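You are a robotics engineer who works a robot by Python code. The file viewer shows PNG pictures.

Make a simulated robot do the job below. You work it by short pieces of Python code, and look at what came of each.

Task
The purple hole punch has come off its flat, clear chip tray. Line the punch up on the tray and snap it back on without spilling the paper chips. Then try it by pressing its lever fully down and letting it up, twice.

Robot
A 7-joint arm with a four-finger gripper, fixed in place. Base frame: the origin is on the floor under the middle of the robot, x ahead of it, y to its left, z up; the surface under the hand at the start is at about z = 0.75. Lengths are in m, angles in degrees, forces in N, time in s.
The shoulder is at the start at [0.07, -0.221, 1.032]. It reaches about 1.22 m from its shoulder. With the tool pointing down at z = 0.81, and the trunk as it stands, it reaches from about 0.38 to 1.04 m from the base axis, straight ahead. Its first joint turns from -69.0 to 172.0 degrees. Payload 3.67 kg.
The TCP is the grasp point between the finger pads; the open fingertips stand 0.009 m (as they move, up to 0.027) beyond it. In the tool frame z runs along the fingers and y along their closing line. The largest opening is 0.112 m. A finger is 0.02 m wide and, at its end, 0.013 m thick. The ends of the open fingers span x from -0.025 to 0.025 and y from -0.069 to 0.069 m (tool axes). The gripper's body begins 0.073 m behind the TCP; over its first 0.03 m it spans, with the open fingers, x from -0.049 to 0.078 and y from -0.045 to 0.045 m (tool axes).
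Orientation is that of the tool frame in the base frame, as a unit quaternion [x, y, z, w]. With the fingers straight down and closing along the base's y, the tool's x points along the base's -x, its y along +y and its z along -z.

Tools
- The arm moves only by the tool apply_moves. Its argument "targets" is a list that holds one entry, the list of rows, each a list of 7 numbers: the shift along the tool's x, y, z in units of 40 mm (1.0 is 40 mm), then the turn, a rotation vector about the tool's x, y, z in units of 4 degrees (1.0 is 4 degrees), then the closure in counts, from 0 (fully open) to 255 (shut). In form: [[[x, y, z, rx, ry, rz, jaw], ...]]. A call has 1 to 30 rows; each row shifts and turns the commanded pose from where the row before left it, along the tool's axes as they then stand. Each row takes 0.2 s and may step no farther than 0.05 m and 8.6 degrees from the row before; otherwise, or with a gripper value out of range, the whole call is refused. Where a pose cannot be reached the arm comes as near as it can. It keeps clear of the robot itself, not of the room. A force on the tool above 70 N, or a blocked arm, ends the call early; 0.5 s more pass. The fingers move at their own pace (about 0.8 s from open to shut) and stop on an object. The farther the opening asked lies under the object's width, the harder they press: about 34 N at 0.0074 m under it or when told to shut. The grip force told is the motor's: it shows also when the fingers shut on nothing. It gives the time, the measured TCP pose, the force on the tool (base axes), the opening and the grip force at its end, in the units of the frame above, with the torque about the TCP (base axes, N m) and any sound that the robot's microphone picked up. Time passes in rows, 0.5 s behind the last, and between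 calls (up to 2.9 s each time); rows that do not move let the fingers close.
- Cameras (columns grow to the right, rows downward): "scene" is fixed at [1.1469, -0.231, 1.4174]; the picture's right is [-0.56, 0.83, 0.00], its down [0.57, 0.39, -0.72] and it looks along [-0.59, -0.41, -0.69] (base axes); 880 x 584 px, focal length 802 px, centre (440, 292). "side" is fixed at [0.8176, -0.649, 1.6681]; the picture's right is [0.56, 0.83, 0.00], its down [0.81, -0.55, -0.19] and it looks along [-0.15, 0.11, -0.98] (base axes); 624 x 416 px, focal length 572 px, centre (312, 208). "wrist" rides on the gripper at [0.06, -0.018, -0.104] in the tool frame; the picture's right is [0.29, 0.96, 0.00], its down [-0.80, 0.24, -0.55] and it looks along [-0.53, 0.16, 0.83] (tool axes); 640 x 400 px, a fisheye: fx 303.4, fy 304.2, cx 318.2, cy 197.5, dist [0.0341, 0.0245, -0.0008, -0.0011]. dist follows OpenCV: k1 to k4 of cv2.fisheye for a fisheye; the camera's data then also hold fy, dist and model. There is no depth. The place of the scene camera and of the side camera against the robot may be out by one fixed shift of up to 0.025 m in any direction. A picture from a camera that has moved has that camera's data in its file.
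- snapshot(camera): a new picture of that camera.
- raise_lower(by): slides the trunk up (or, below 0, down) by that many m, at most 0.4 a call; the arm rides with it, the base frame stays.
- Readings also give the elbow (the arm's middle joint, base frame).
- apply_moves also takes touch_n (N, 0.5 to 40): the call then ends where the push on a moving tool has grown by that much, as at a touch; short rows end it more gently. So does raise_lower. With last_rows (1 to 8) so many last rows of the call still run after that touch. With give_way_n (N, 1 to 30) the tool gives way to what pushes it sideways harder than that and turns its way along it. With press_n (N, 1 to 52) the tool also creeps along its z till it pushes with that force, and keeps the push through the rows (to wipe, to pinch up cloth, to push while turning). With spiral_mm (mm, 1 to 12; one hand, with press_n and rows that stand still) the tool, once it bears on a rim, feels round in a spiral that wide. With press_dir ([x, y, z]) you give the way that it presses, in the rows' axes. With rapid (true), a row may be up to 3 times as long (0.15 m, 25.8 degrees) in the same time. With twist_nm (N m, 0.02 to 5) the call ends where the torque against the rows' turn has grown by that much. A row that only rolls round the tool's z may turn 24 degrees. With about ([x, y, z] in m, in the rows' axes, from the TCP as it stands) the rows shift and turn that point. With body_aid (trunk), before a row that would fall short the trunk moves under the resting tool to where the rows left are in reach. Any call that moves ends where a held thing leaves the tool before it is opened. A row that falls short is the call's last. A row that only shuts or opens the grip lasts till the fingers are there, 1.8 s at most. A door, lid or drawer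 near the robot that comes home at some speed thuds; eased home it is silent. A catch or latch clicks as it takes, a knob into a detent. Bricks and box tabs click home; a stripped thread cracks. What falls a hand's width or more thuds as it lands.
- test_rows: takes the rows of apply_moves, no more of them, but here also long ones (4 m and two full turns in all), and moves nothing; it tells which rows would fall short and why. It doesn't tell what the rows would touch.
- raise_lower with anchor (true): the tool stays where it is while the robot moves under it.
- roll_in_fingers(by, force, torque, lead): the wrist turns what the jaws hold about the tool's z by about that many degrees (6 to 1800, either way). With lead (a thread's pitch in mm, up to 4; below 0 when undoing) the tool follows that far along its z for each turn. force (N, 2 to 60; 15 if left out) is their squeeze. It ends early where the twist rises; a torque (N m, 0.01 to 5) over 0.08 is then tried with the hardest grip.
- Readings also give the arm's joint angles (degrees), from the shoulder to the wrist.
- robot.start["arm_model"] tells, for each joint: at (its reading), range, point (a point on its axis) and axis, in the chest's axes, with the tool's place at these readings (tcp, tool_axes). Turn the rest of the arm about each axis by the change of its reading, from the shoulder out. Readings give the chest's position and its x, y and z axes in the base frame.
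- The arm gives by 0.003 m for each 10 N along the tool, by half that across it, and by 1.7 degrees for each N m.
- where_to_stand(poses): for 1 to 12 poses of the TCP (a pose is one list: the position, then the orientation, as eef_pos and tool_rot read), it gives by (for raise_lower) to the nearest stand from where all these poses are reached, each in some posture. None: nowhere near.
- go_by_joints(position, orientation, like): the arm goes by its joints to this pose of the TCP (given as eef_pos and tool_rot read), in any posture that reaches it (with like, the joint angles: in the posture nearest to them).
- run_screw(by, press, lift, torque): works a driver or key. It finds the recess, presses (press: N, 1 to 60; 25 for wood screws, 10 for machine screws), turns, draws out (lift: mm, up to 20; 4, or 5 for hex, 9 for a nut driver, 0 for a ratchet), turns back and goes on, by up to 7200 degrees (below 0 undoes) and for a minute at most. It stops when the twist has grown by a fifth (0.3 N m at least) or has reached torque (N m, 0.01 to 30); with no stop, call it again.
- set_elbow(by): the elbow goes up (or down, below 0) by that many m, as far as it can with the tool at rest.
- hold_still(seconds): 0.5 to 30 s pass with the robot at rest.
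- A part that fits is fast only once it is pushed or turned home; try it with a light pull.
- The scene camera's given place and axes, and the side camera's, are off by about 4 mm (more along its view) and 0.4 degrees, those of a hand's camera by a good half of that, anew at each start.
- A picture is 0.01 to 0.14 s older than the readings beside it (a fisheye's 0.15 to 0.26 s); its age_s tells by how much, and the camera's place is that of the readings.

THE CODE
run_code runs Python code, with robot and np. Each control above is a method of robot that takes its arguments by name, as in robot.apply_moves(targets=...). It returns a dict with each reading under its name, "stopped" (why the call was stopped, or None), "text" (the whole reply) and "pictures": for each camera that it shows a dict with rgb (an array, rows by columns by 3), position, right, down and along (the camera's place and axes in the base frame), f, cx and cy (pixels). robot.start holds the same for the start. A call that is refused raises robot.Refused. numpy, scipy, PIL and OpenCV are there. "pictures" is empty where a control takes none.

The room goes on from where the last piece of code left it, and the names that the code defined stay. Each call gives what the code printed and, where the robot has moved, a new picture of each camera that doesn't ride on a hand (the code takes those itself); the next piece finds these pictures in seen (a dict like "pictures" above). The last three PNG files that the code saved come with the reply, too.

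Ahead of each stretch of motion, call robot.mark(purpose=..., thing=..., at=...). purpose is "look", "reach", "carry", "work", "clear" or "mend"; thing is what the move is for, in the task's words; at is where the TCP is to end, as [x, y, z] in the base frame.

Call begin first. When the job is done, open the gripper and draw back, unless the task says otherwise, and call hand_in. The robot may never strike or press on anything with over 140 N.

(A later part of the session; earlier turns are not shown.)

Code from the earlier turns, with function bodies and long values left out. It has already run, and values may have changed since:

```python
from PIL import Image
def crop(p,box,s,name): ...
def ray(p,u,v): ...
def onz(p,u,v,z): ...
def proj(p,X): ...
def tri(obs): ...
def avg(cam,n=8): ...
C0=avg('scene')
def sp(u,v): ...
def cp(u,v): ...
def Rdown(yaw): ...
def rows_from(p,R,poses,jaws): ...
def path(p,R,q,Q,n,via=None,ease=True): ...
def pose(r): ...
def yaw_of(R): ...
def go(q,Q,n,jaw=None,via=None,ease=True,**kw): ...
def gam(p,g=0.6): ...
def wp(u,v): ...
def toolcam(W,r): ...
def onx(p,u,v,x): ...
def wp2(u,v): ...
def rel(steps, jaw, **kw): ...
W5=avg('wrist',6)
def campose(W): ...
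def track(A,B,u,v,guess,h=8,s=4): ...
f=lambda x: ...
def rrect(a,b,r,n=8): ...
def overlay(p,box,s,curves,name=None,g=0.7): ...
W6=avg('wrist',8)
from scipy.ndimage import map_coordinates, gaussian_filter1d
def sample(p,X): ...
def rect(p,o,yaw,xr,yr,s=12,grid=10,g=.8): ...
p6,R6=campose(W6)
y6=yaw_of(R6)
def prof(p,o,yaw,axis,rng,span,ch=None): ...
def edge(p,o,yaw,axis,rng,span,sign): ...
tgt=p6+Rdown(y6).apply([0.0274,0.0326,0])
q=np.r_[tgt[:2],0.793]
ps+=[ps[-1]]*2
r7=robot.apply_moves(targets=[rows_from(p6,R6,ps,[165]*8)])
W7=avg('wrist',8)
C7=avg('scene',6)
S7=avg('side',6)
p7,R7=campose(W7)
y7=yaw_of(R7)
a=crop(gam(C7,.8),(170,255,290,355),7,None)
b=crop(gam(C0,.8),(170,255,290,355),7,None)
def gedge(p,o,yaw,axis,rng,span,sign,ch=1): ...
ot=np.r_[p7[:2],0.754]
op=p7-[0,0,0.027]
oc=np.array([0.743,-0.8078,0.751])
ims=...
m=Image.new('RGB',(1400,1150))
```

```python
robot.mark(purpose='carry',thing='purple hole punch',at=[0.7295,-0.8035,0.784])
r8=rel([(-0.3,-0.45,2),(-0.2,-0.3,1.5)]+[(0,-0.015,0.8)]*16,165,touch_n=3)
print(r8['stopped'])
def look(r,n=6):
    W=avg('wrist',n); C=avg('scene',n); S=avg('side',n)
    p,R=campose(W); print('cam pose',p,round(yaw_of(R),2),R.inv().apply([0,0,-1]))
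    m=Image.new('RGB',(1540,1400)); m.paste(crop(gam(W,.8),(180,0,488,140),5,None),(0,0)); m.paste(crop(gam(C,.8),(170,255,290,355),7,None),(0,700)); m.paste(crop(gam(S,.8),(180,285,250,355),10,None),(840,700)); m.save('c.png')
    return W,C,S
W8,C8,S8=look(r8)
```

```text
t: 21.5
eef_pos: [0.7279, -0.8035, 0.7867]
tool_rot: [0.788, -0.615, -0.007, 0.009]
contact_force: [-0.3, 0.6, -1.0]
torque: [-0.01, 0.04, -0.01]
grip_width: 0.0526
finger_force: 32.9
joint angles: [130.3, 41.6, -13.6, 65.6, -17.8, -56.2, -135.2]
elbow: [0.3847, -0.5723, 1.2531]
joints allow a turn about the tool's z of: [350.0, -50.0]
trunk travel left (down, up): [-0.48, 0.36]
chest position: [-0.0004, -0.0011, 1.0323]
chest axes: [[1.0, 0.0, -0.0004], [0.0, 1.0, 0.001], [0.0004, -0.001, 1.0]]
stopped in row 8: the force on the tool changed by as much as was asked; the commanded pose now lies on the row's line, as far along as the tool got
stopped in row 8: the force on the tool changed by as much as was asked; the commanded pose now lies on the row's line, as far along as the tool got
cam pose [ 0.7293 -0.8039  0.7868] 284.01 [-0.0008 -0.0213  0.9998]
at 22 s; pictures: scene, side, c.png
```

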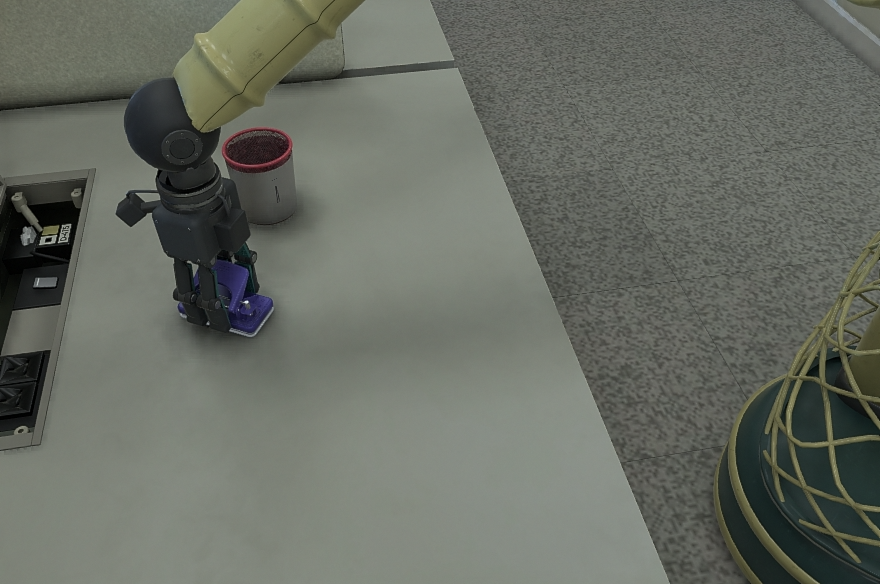

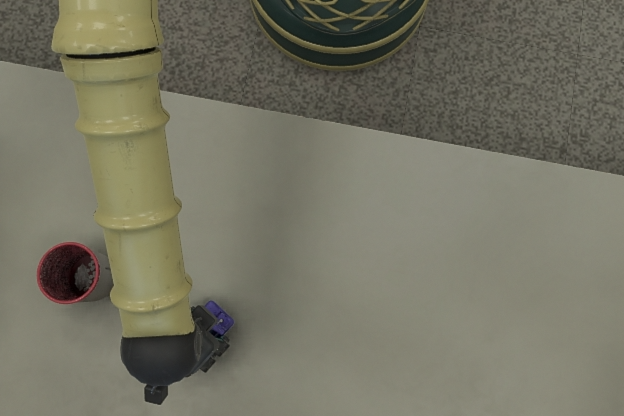

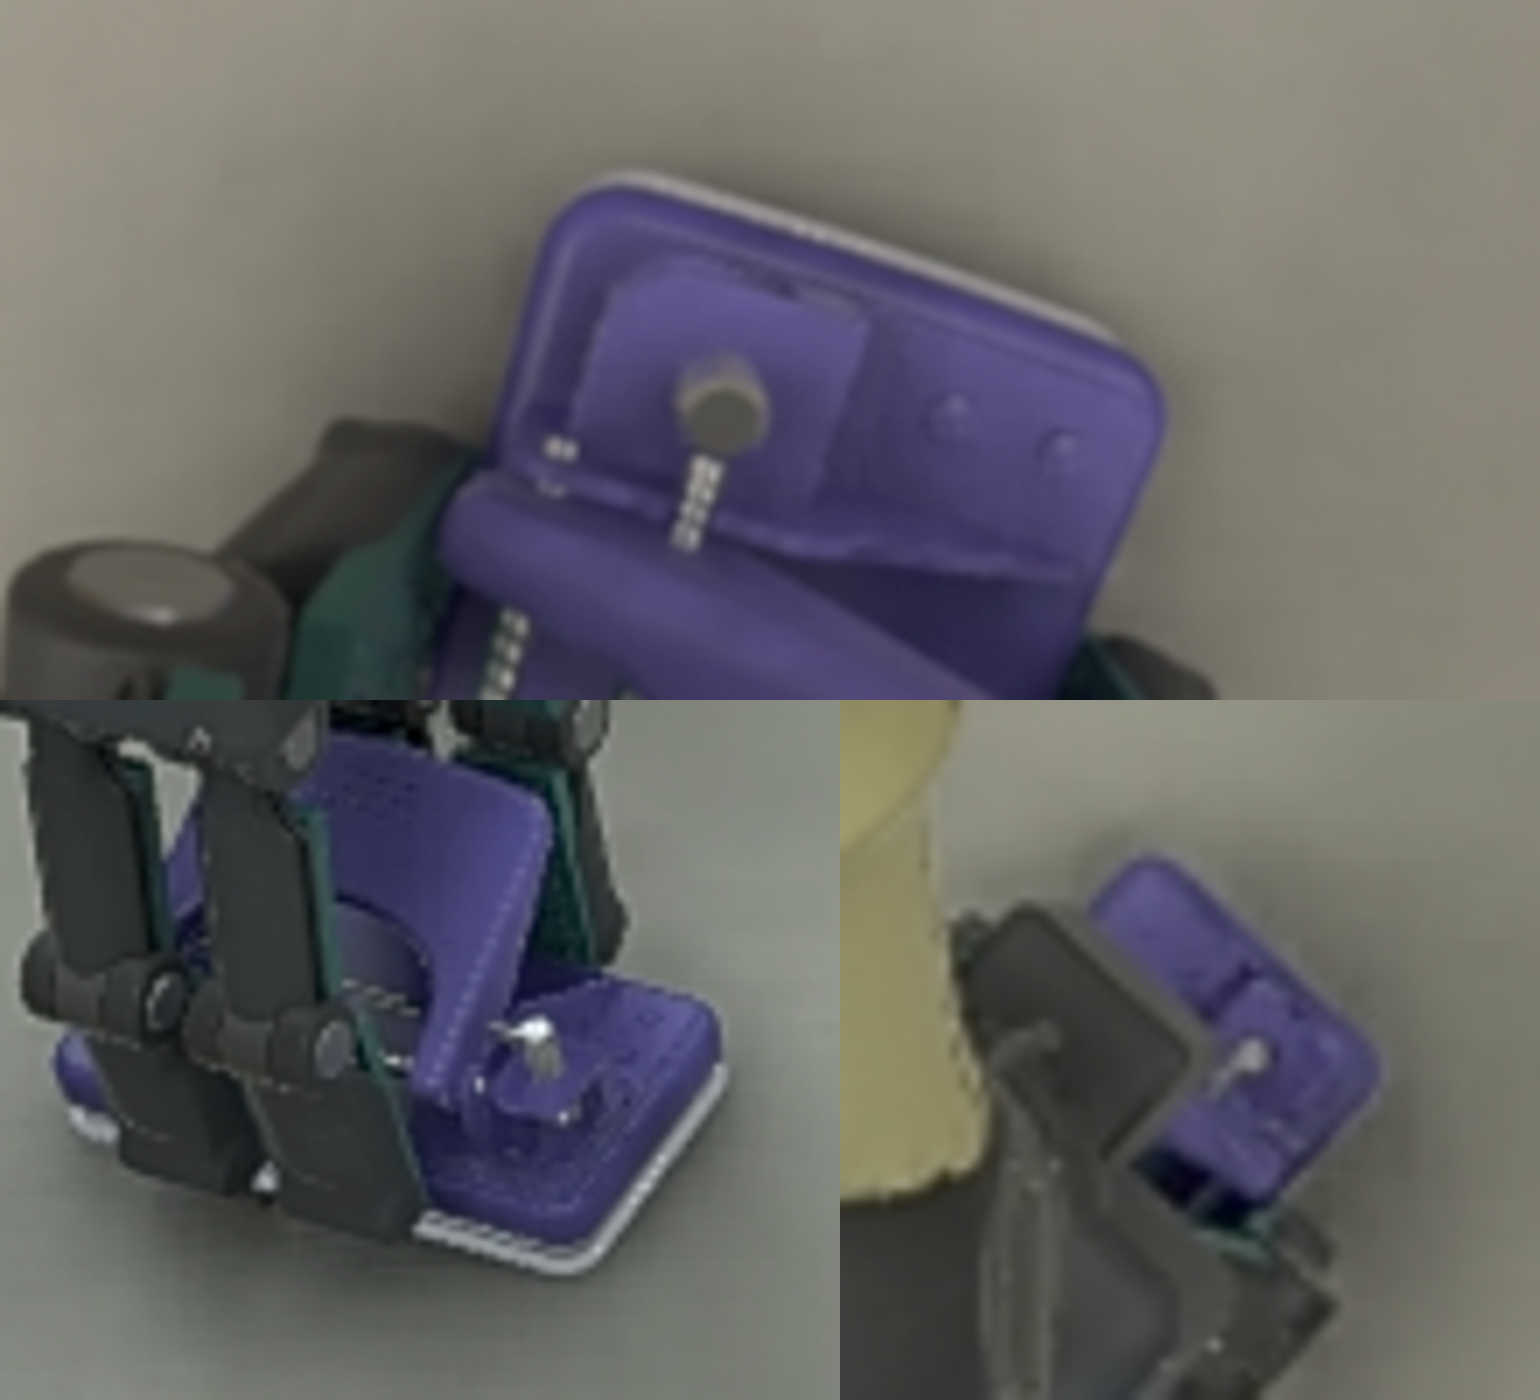

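```python
def check(W,C,S,h):
    p,R=campose(W); y=yaw_of(R)
    ot=np.r_[p[:2],0.754]; op=p-[0,0,0.027]
    print('tray end',[gedge(W,ot,y,'x',(49,55),(a,a+8),-1) for a in (-17,-9,-1,7,13)])
    print('punch end',[gedge(W,op,y,'x',(47,54),(a,a+8),1) for a in (-17,-9,-1,7,13)])
    ims=[rect(S,oc,283.6,(-60,-20),(-35,35),10),rect(S,oc+[0,0,h],283.6,(-60,-20),(-35,35),10),rect(C,oc-[0,0,.0025],283.6,(-60,-20),(-35,35),10),rect(C,oc+[0,0,h-.002],283.6,(-60,-20),(-35,35),10),rect(W,ot,y,(25,60),(-35,35),10),rect(W,p-[0,0,.022],y,(25,60),(-35,35),10)]
    m=Image.new('RGB',(1400,1150))
    for i,im in enumerate(ims): m.paste(im,(700*(i%2),400*(i//2)))
    m.save('a.png')
check(W8,C8,S8,0.007)
```

```text
tray end [51.5, 51.5, 51.4, 51.4, 51.4]
punch end [50.5, 50.4, 50.5, 50.5, 50.4]
at 22 s; pictures: a.png
```

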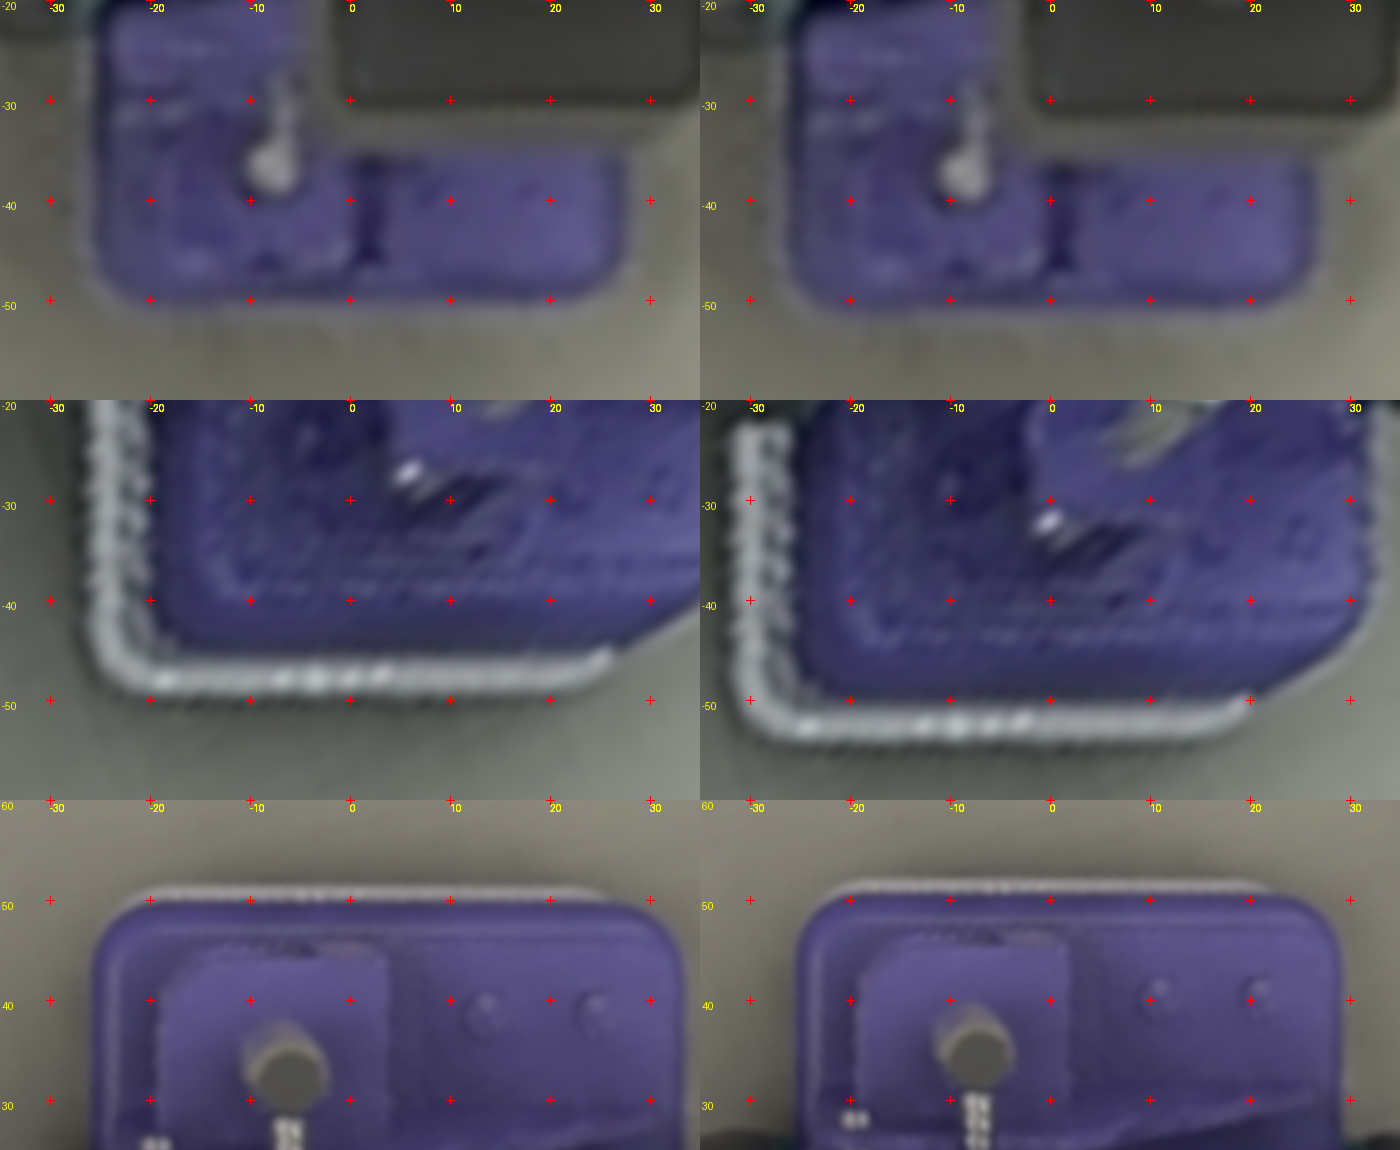

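```python
robot.mark(purpose='work',thing='purple hole punch',at=[0.729,-0.804,0.782])
r9=rel([(0.6,0.4,0),(0,0,0)],165)
r9=rel([(0,0,0)]*6,165,press_n=28,press_dir=[0,-0.02,1])
print(r9['stopped'])
W9,C9,S9=look(r9)
```

```text
t: 22.0
eef_pos: [0.7299, -0.8039, 0.7863]
tool_rot: [0.788, -0.615, -0.007, 0.009]
contact_force: [0.3, 0.3, -0.4]
torque: [0.01, 0.06, 0.02]
grip_width: 0.0526
finger_force: 33.5
joint angles: [130.2, 41.6, -13.6, 65.4, -17.8, -56.3, -135.3]
elbow: [0.3805, -0.5727, 1.252]
joints allow a turn about the tool's z of: [350.0, -50.0]
trunk travel left (down, up): [-0.48, 0.36]
chest position: [-0.0003, -0.0012, 1.0323]
chest axes: [[1.0, 0.0, -0.0004], [0.0, 1.0, 0.001], [0.0004, -0.001, 1.0]]
t: 23.4
eef_pos: [0.7283, -0.8051, 0.781]
tool_rot: [0.788, -0.615, -0.004, 0.009]
contact_force: [-4.6, 1.0, 26.0]
mean force: [-1.86, -0.92, 14.54]
torque: [0.02, 0.15, -0.03]
grip_width: 0.0526
finger_force: 33.8
joint angles: [129.1, 41.9, -13.0, 64.9, -17.8, -56.0, -135.3]
elbow: [0.3889, -0.5747, 1.2432]
joints allow a turn about the tool's z of: [350.0, -50.0]
trunk travel left (down, up): [-0.48, 0.36]
chest position: [-0.0026, 0.001, 1.0318]
chest axes: [[1.0, -0.0001, 0.0017], [0.0001, 1.0, -0.0013], [-0.0017, 0.0013, 1.0]]
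heard: snap
None
cam pose [ 0.7284 -0.8033  0.7806] 283.92 [-0.0039 -0.0191  0.9998]
at 23 s; pictures: scene, side, c.png
```

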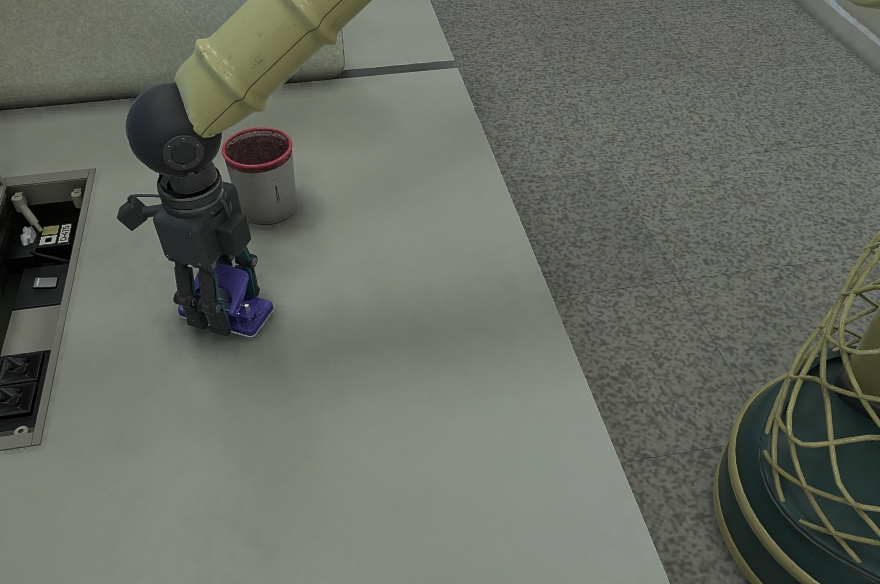

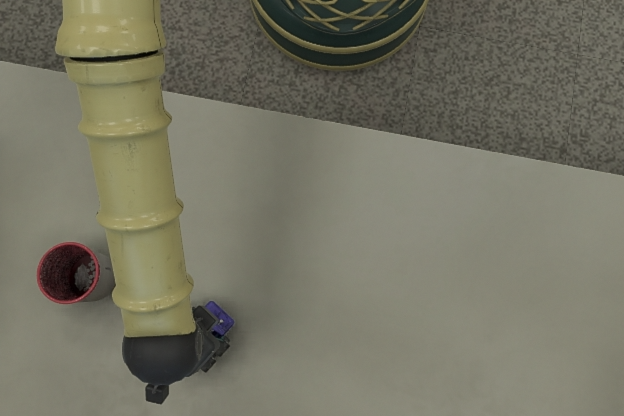

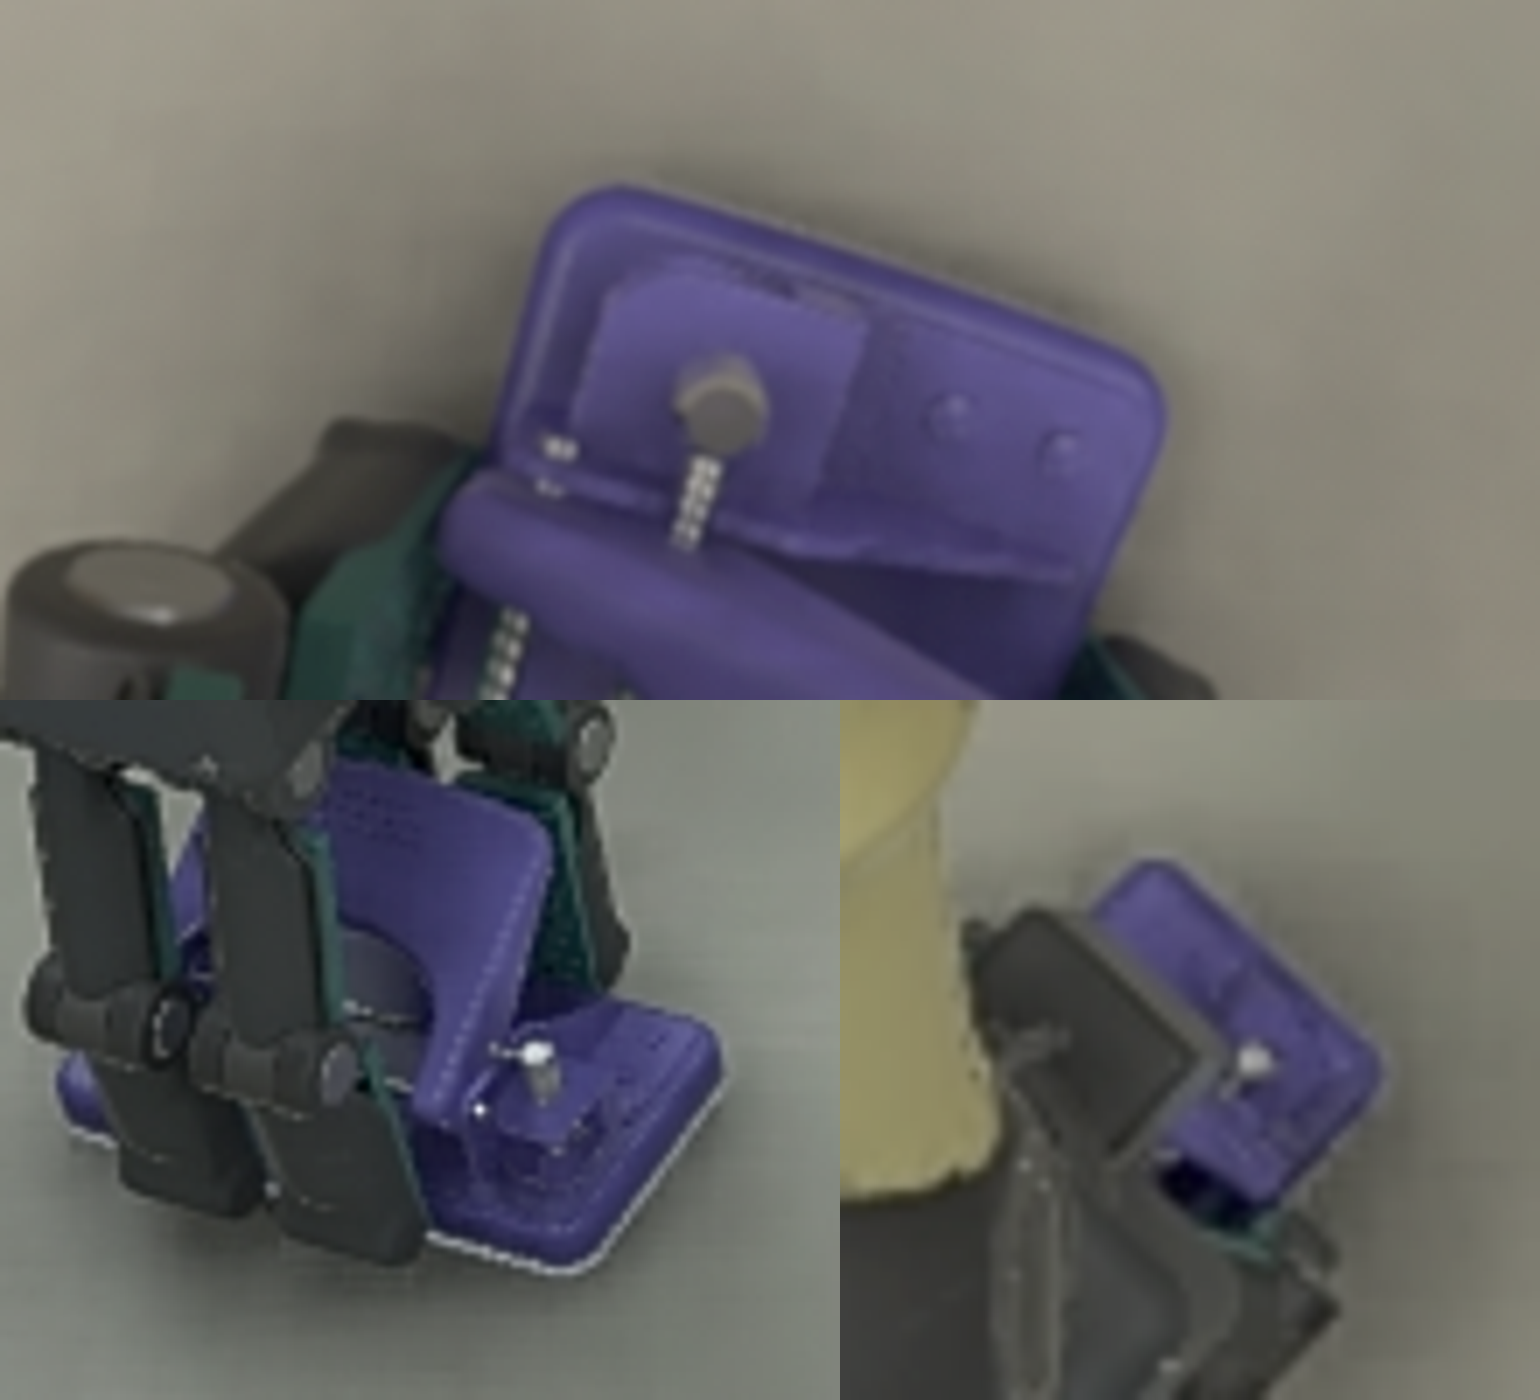

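```python
robot.mark(purpose='work',thing='purple hole punch',at=[0.729,-0.804,0.789])
r10=rel([(0,0.08,-4),(0,0.08,-4),(0,0.06,-3),(0,0.05,-2.5),(0,0.03,-1.5),(0,0,0),(0,0,0),(0,0,0)],165)
W10,C10,S10=look(r10)
```

```text
t: 25.1
eef_pos: [0.7288, -0.8046, 0.7817]
tool_rot: [0.788, -0.616, -0.007, 0.007]
contact_force: [-0.3, 0.2, -1.4]
mean force: [0.28, 0.33, -1.09]
torque: [-0.01, 0.01, -0.02]
grip_width: 0.0526
finger_force: 33.7
joint angles: [129.8, 41.8, -13.2, 65.4, -18.0, -56.0, -135.2]
elbow: [0.3854, -0.5745, 1.2483]
joints allow a turn about the tool's z of: [350.0, -50.0]
trunk travel left (down, up): [-0.48, 0.36]
chest position: [0.001, -0.0016, 1.0311]
chest axes: [[1.0, 0.0001, -0.0004], [-0.0001, 1.0, 0.0011], [0.0004, -0.0011, 1.0]]
cam pose [ 0.7294 -0.8044  0.7808] 284.04 [-0.     -0.021   0.9998]
at 25 s; pictures: scene, side, c.png
```

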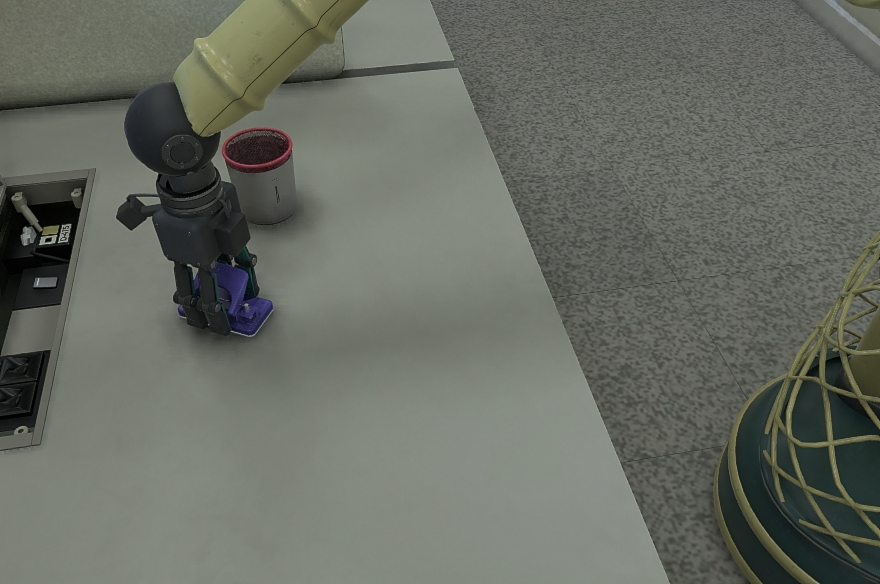

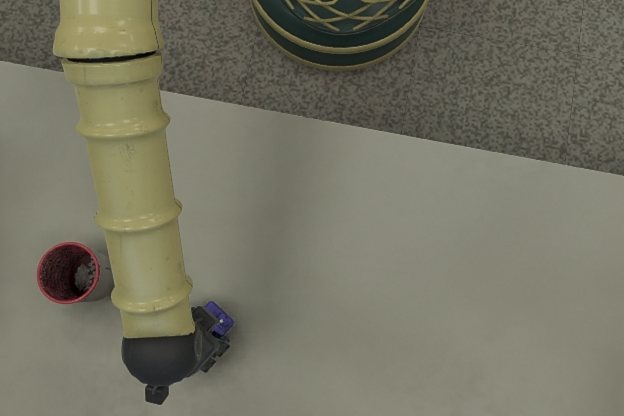

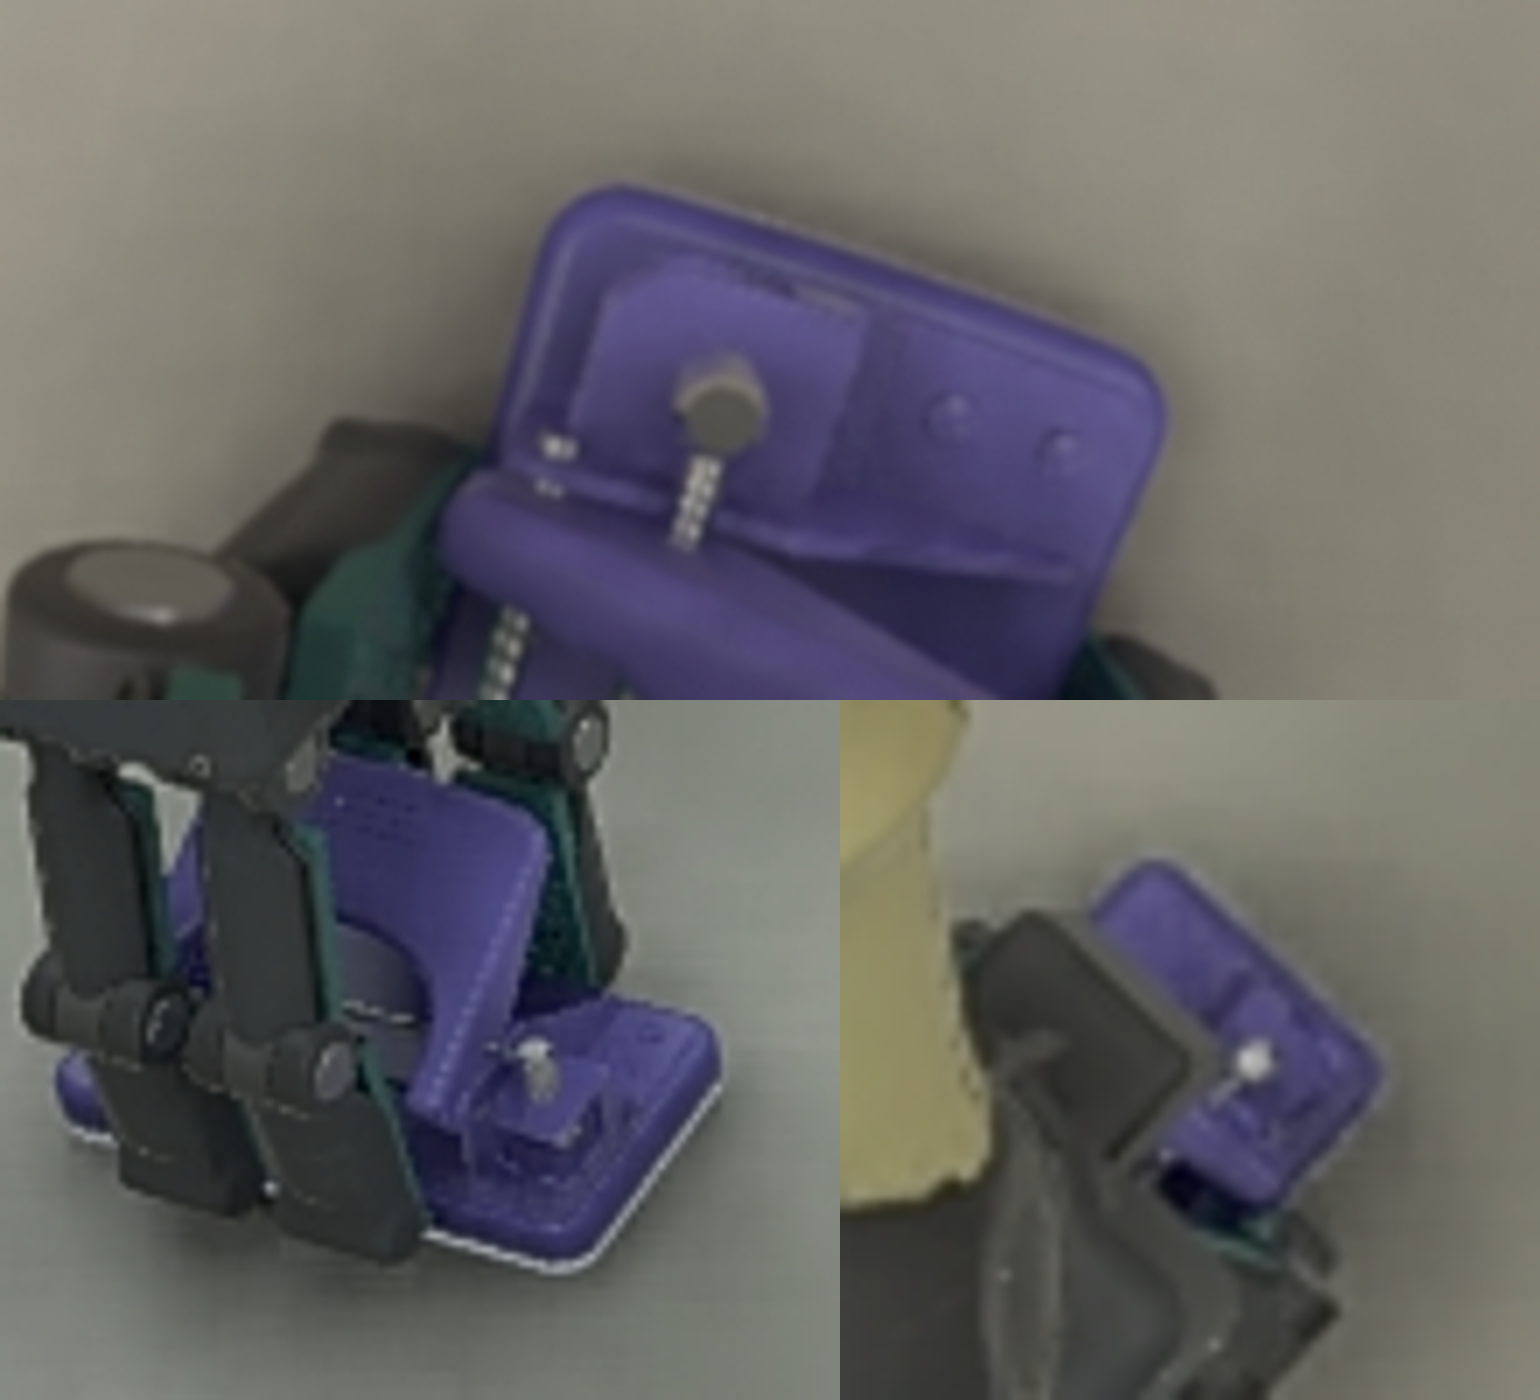

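```python
r11=rel([(0,0.04,-2),(0,0.06,-3),(0,0.04,-2),(0,0,0),(0,0,0)],165)
W11,C11,S11=look(r11)
```

```text
t: 26.2
eef_pos: [0.7295, -0.8041, 0.7895]
tool_rot: [0.788, -0.616, -0.007, 0.007]
contact_force: [-0.9, -0.4, -2.1]
mean force: [0.04, 0.13, -1.1]
torque: [0.03, 0.0, 0.01]
grip_width: 0.0526
finger_force: 33.2
joint angles: [130.4, 41.7, -13.4, 65.3, -18.1, -56.5, -135.1]
elbow: [0.3845, -0.5754, 1.2518]
joints allow a turn about the tool's z of: [350.0, -50.0]
trunk travel left (down, up): [-0.48, 0.36]
chest position: [0.001, -0.0015, 1.0311]
chest axes: [[1.0, 0.0, -0.0004], [0.0, 1.0, 0.001], [0.0004, -0.001, 1.0]]
cam pose [ 0.7303 -0.8045  0.7887] 283.94 [-0.     -0.0199  0.9998]
at 26 s; pictures: scene, side, c.png
```

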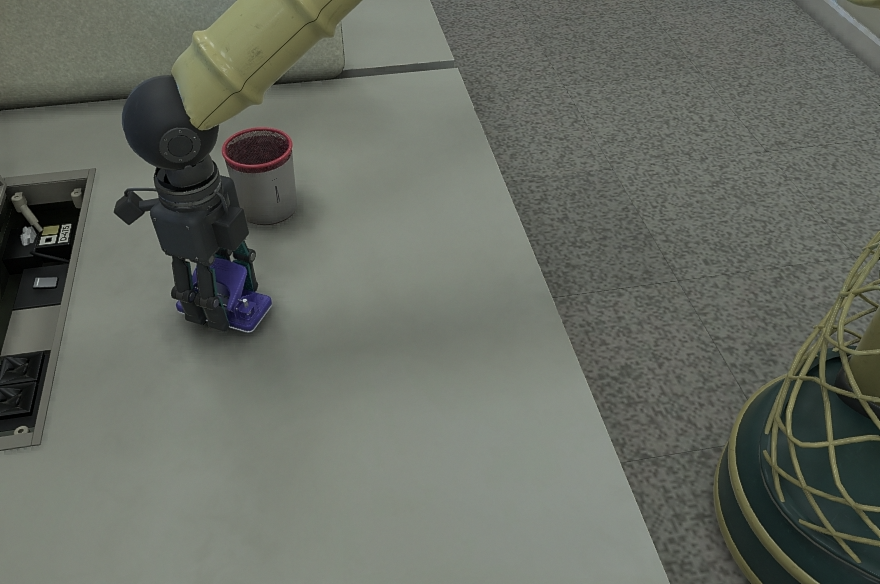

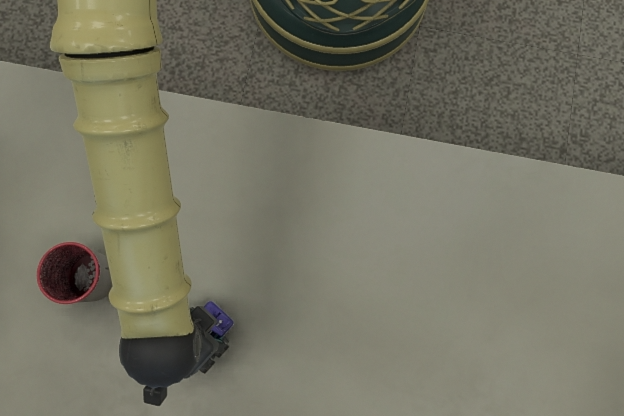

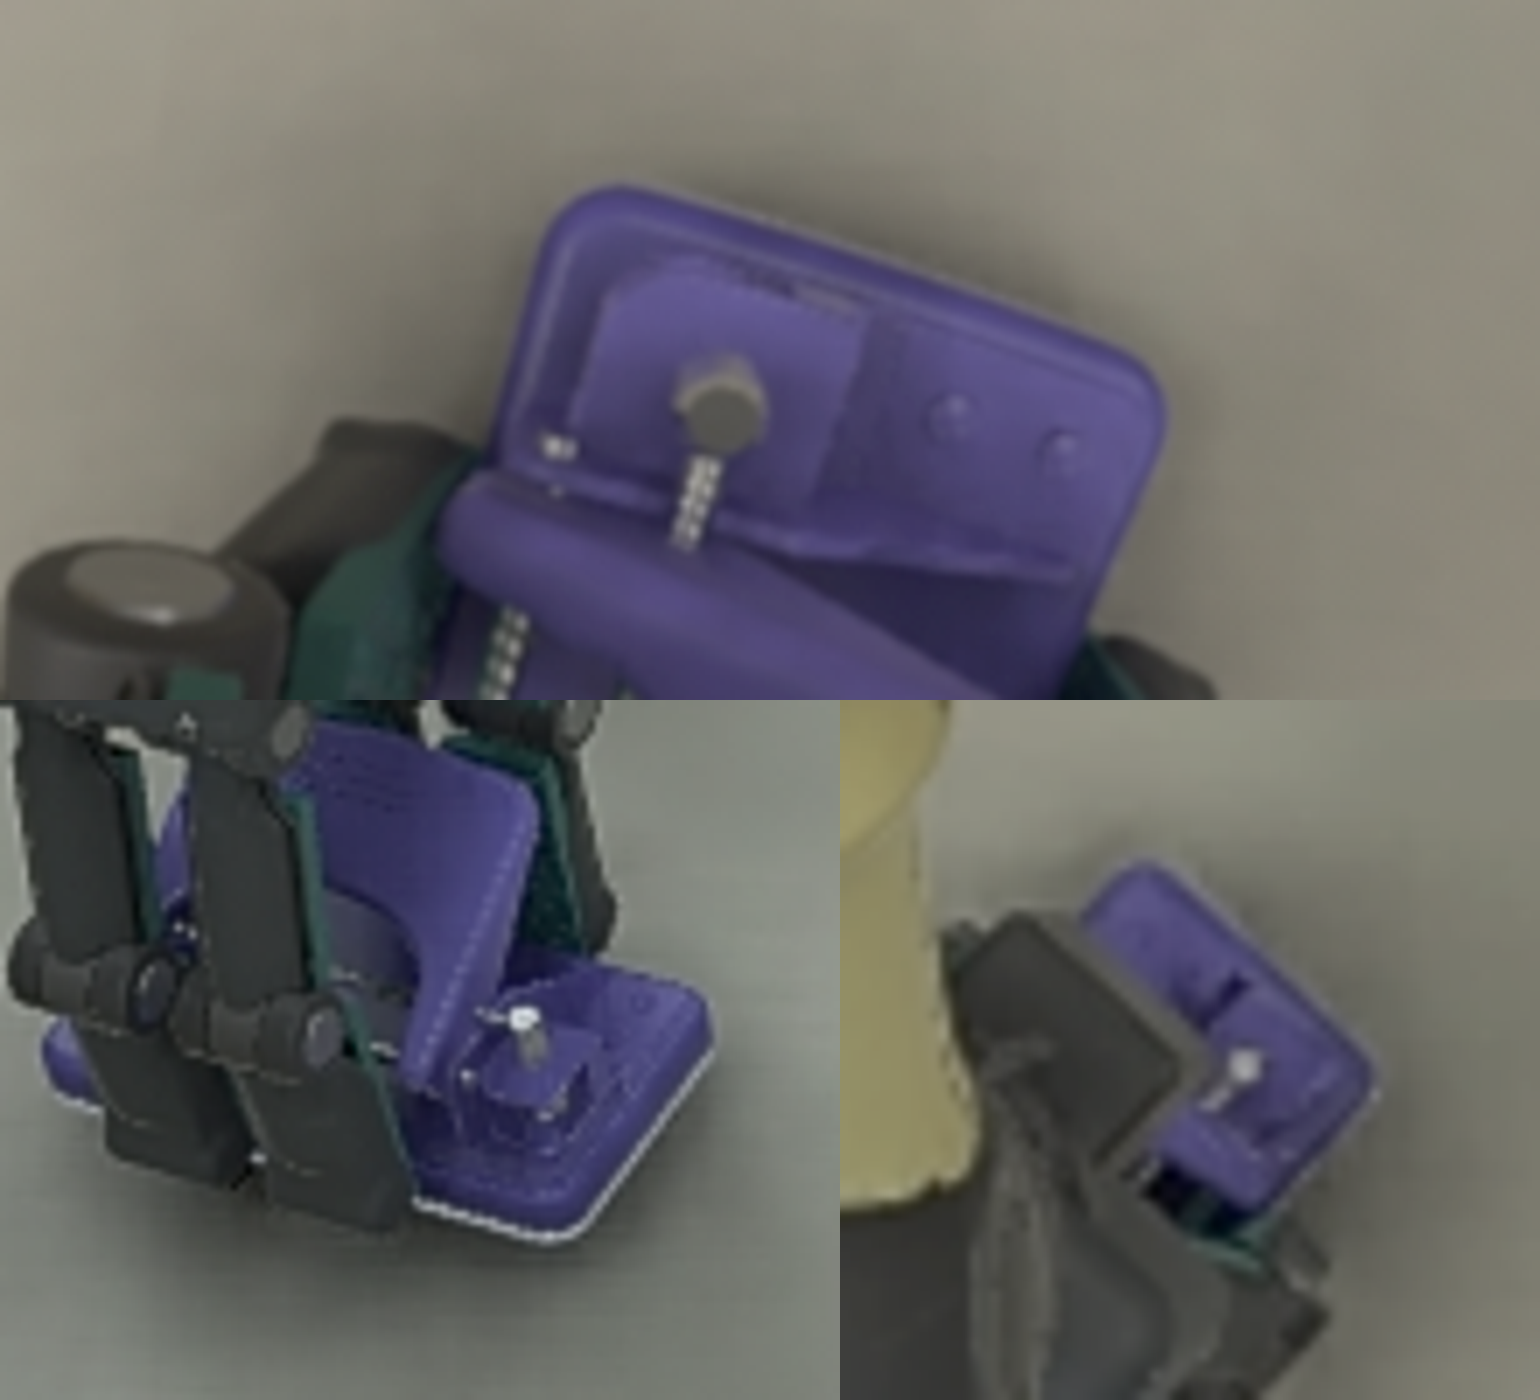

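```python
robot.mark(purpose='carry',thing='purple hole punch',at=[0.729,-0.804,0.781])
r12=rel([(0,-0.06,3),(0,-0.06,3),(0,-0.04,1.8),(0,-0.02,1.0)],165)
if r12['contact_force'][2]>-1.0 or r12['eef_pos'][2]<0.782:
    robot.mark(purpose='clear',thing='purple hole punch',at=[0.729,-0.804,0.835])
    r13=rel([(0,0,0),(0,0,0),(0,0,0)],[125,105,92])
    W13,C13,S13=look(r13)
```

```text
t: 27.2
eef_pos: [0.7278, -0.8035, 0.7803]
tool_rot: [0.788, -0.616, -0.006, 0.007]
contact_force: [-1.1, 0.5, 1.5]
torque: [-0.1, -0.03, -0.01]
grip_width: 0.0526
finger_force: 33.0
joint angles: [129.8, 41.9, -13.2, 65.5, -18.1, -55.8, -135.1]
elbow: [0.3894, -0.5752, 1.2503]
joints allow a turn about the tool's z of: [350.0, -50.0]
trunk travel left (down, up): [-0.48, 0.36]
chest position: [0.0009, -0.0014, 1.0312]
chest axes: [[1.0, 0.0, -0.0002], [0.0, 1.0, 0.0009], [0.0002, -0.0009, 1.0]]
t: 28.8
eef_pos: [0.7273, -0.8033, 0.7808]
tool_rot: [0.788, -0.616, -0.007, 0.007]
contact_force: [-0.1, -0.2, -0.1]
mean force: [-0.1, -0.11, 0.13]
torque: [-0.01, 0.03, 0.03]
grip_width: 0.0715
finger_force: 0.0
joint angles: [129.7, 41.9, -13.1, 65.4, -18.1, -55.9, -135.1]
elbow: [0.3855, -0.5749, 1.2461]
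joints allow a turn about the tool's z of: [350.0, -50.0]
trunk travel left (down, up): [-0.48, 0.36]
chest position: [0.0009, -0.0015, 1.0311]
chest axes: [[1.0, 0.0, -0.0003], [0.0, 1.0, 0.001], [0.0003, -0.001, 1.0]]
cam pose [ 0.7293 -0.805   0.7803] 283.93 [-0.0009 -0.021   0.9998]
at 29 s; pictures: scene, side, c.png
```

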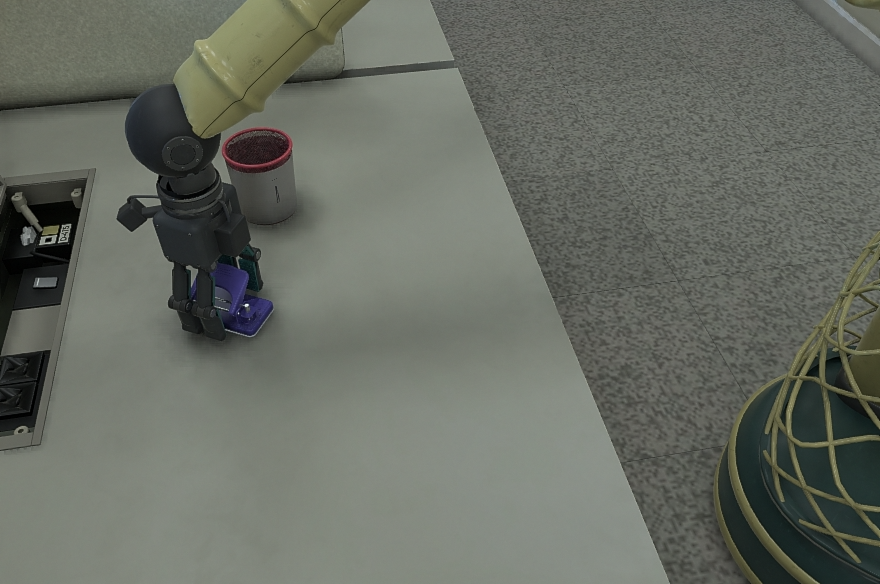

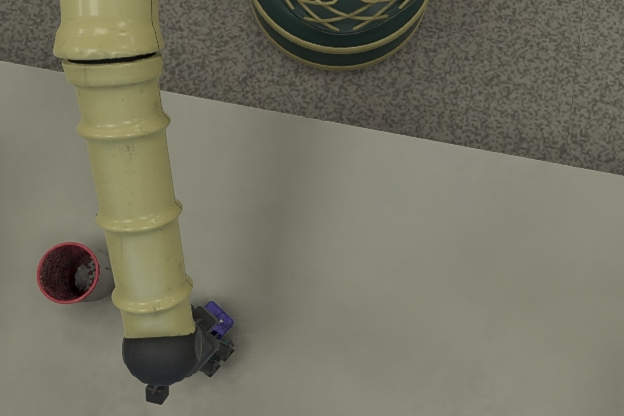

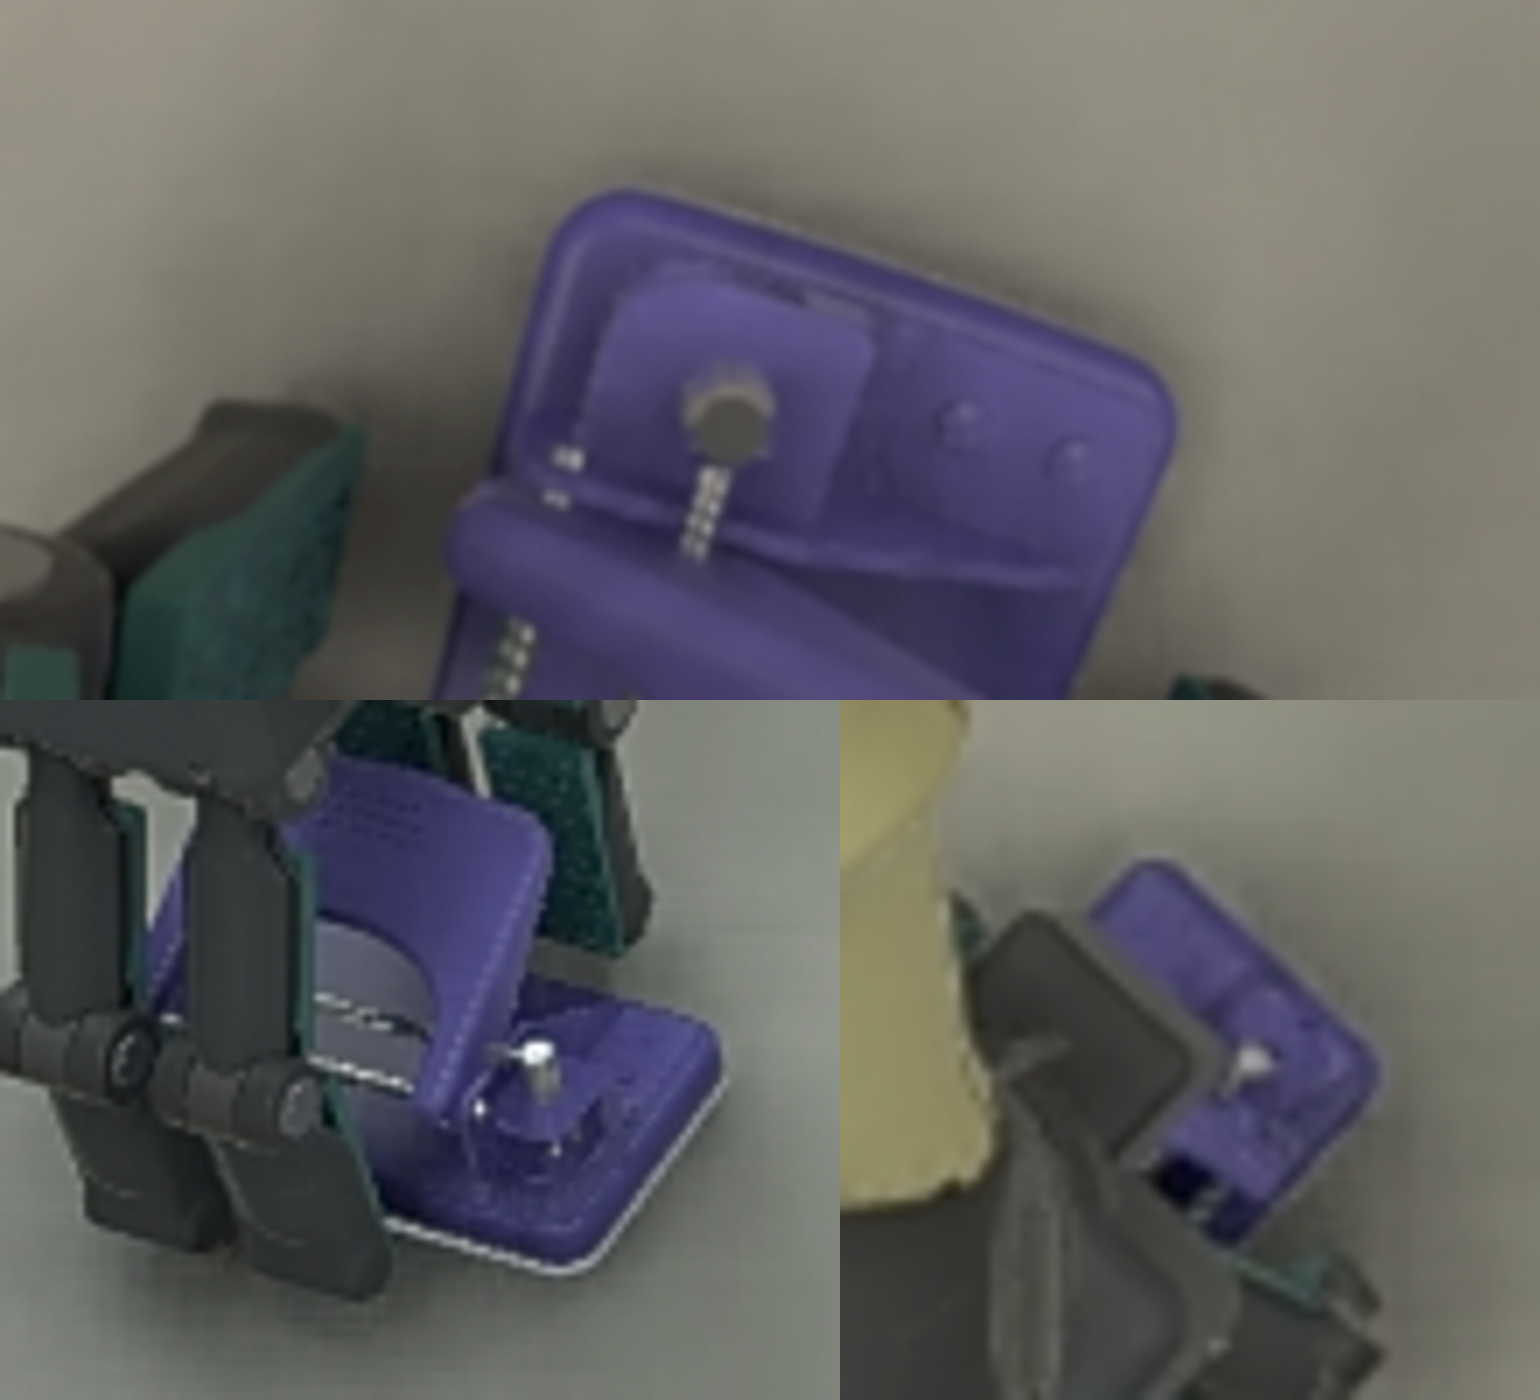

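```python
p13=np.array([0.7285,-0.8041,0.7803]); R13=campose(W13)[1]
Qp=Rdown(283.9)
q=p13+Qp.apply([-0.0005,0.006,0]); q[2]=0.843
robot.mark(purpose='reach',thing='lever of the hole punch',at=[float(v) for v in q])
ps=path(p13,R13,q,Qp,6,via=[np.r_[p13[:2],0.825]]); ps+=[ps[-1]]
r14=robot.apply_moves(targets=[rows_from(p13,R13,ps,[92]*5+[130,255])]); print(r14['text'])
def look2(n=5):
    W=avg('wrist',n); C=avg('scene',n)
    p,R=campose(W); print('cam pose',p,round(yaw_of(R),2),R.inv().apply([0,0,-1]))
    m=Image.new('RGB',(1680,1000)); m.paste(crop(gam(W,.7),(220,10,430,260),4,None),(0,0)); m.paste(crop(gam(C,.7),(175,225,280,350),8,None),(840,0)); m.save('c.png')
    return W,C
W14,C14=look2()
```

```text
t: 31.1
eef_pos: [0.7212, -0.8051, 0.8424]
tool_rot: [0.788, -0.616, 0.0, -0.002]
contact_force: [-0.5, 0.2, 0.1]
torque: [-0.01, -0.03, -0.01]
grip_width: 0.0
finger_force: 28.3
joint angles: [136.2, 41.5, -15.3, 66.9, -18.9, -58.7, -135.0]
elbow: [0.3584, -0.5701, 1.2835]
joints allow a turn about the tool's z of: [350.0, -50.0]
trunk travel left (down, up): [-0.48, 0.36]
chest position: [0.0009, -0.0015, 1.0311]
chest axes: [[1.0, 0.0, -0.0003], [0.0, 1.0, 0.001], [0.0003, -0.001, 1.0]]
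cam pose [ 0.7225 -0.8067  0.8421] 283.91 [0.     0.0005 1.    ]
at 31 s; pictures: scene, side, c.png
```

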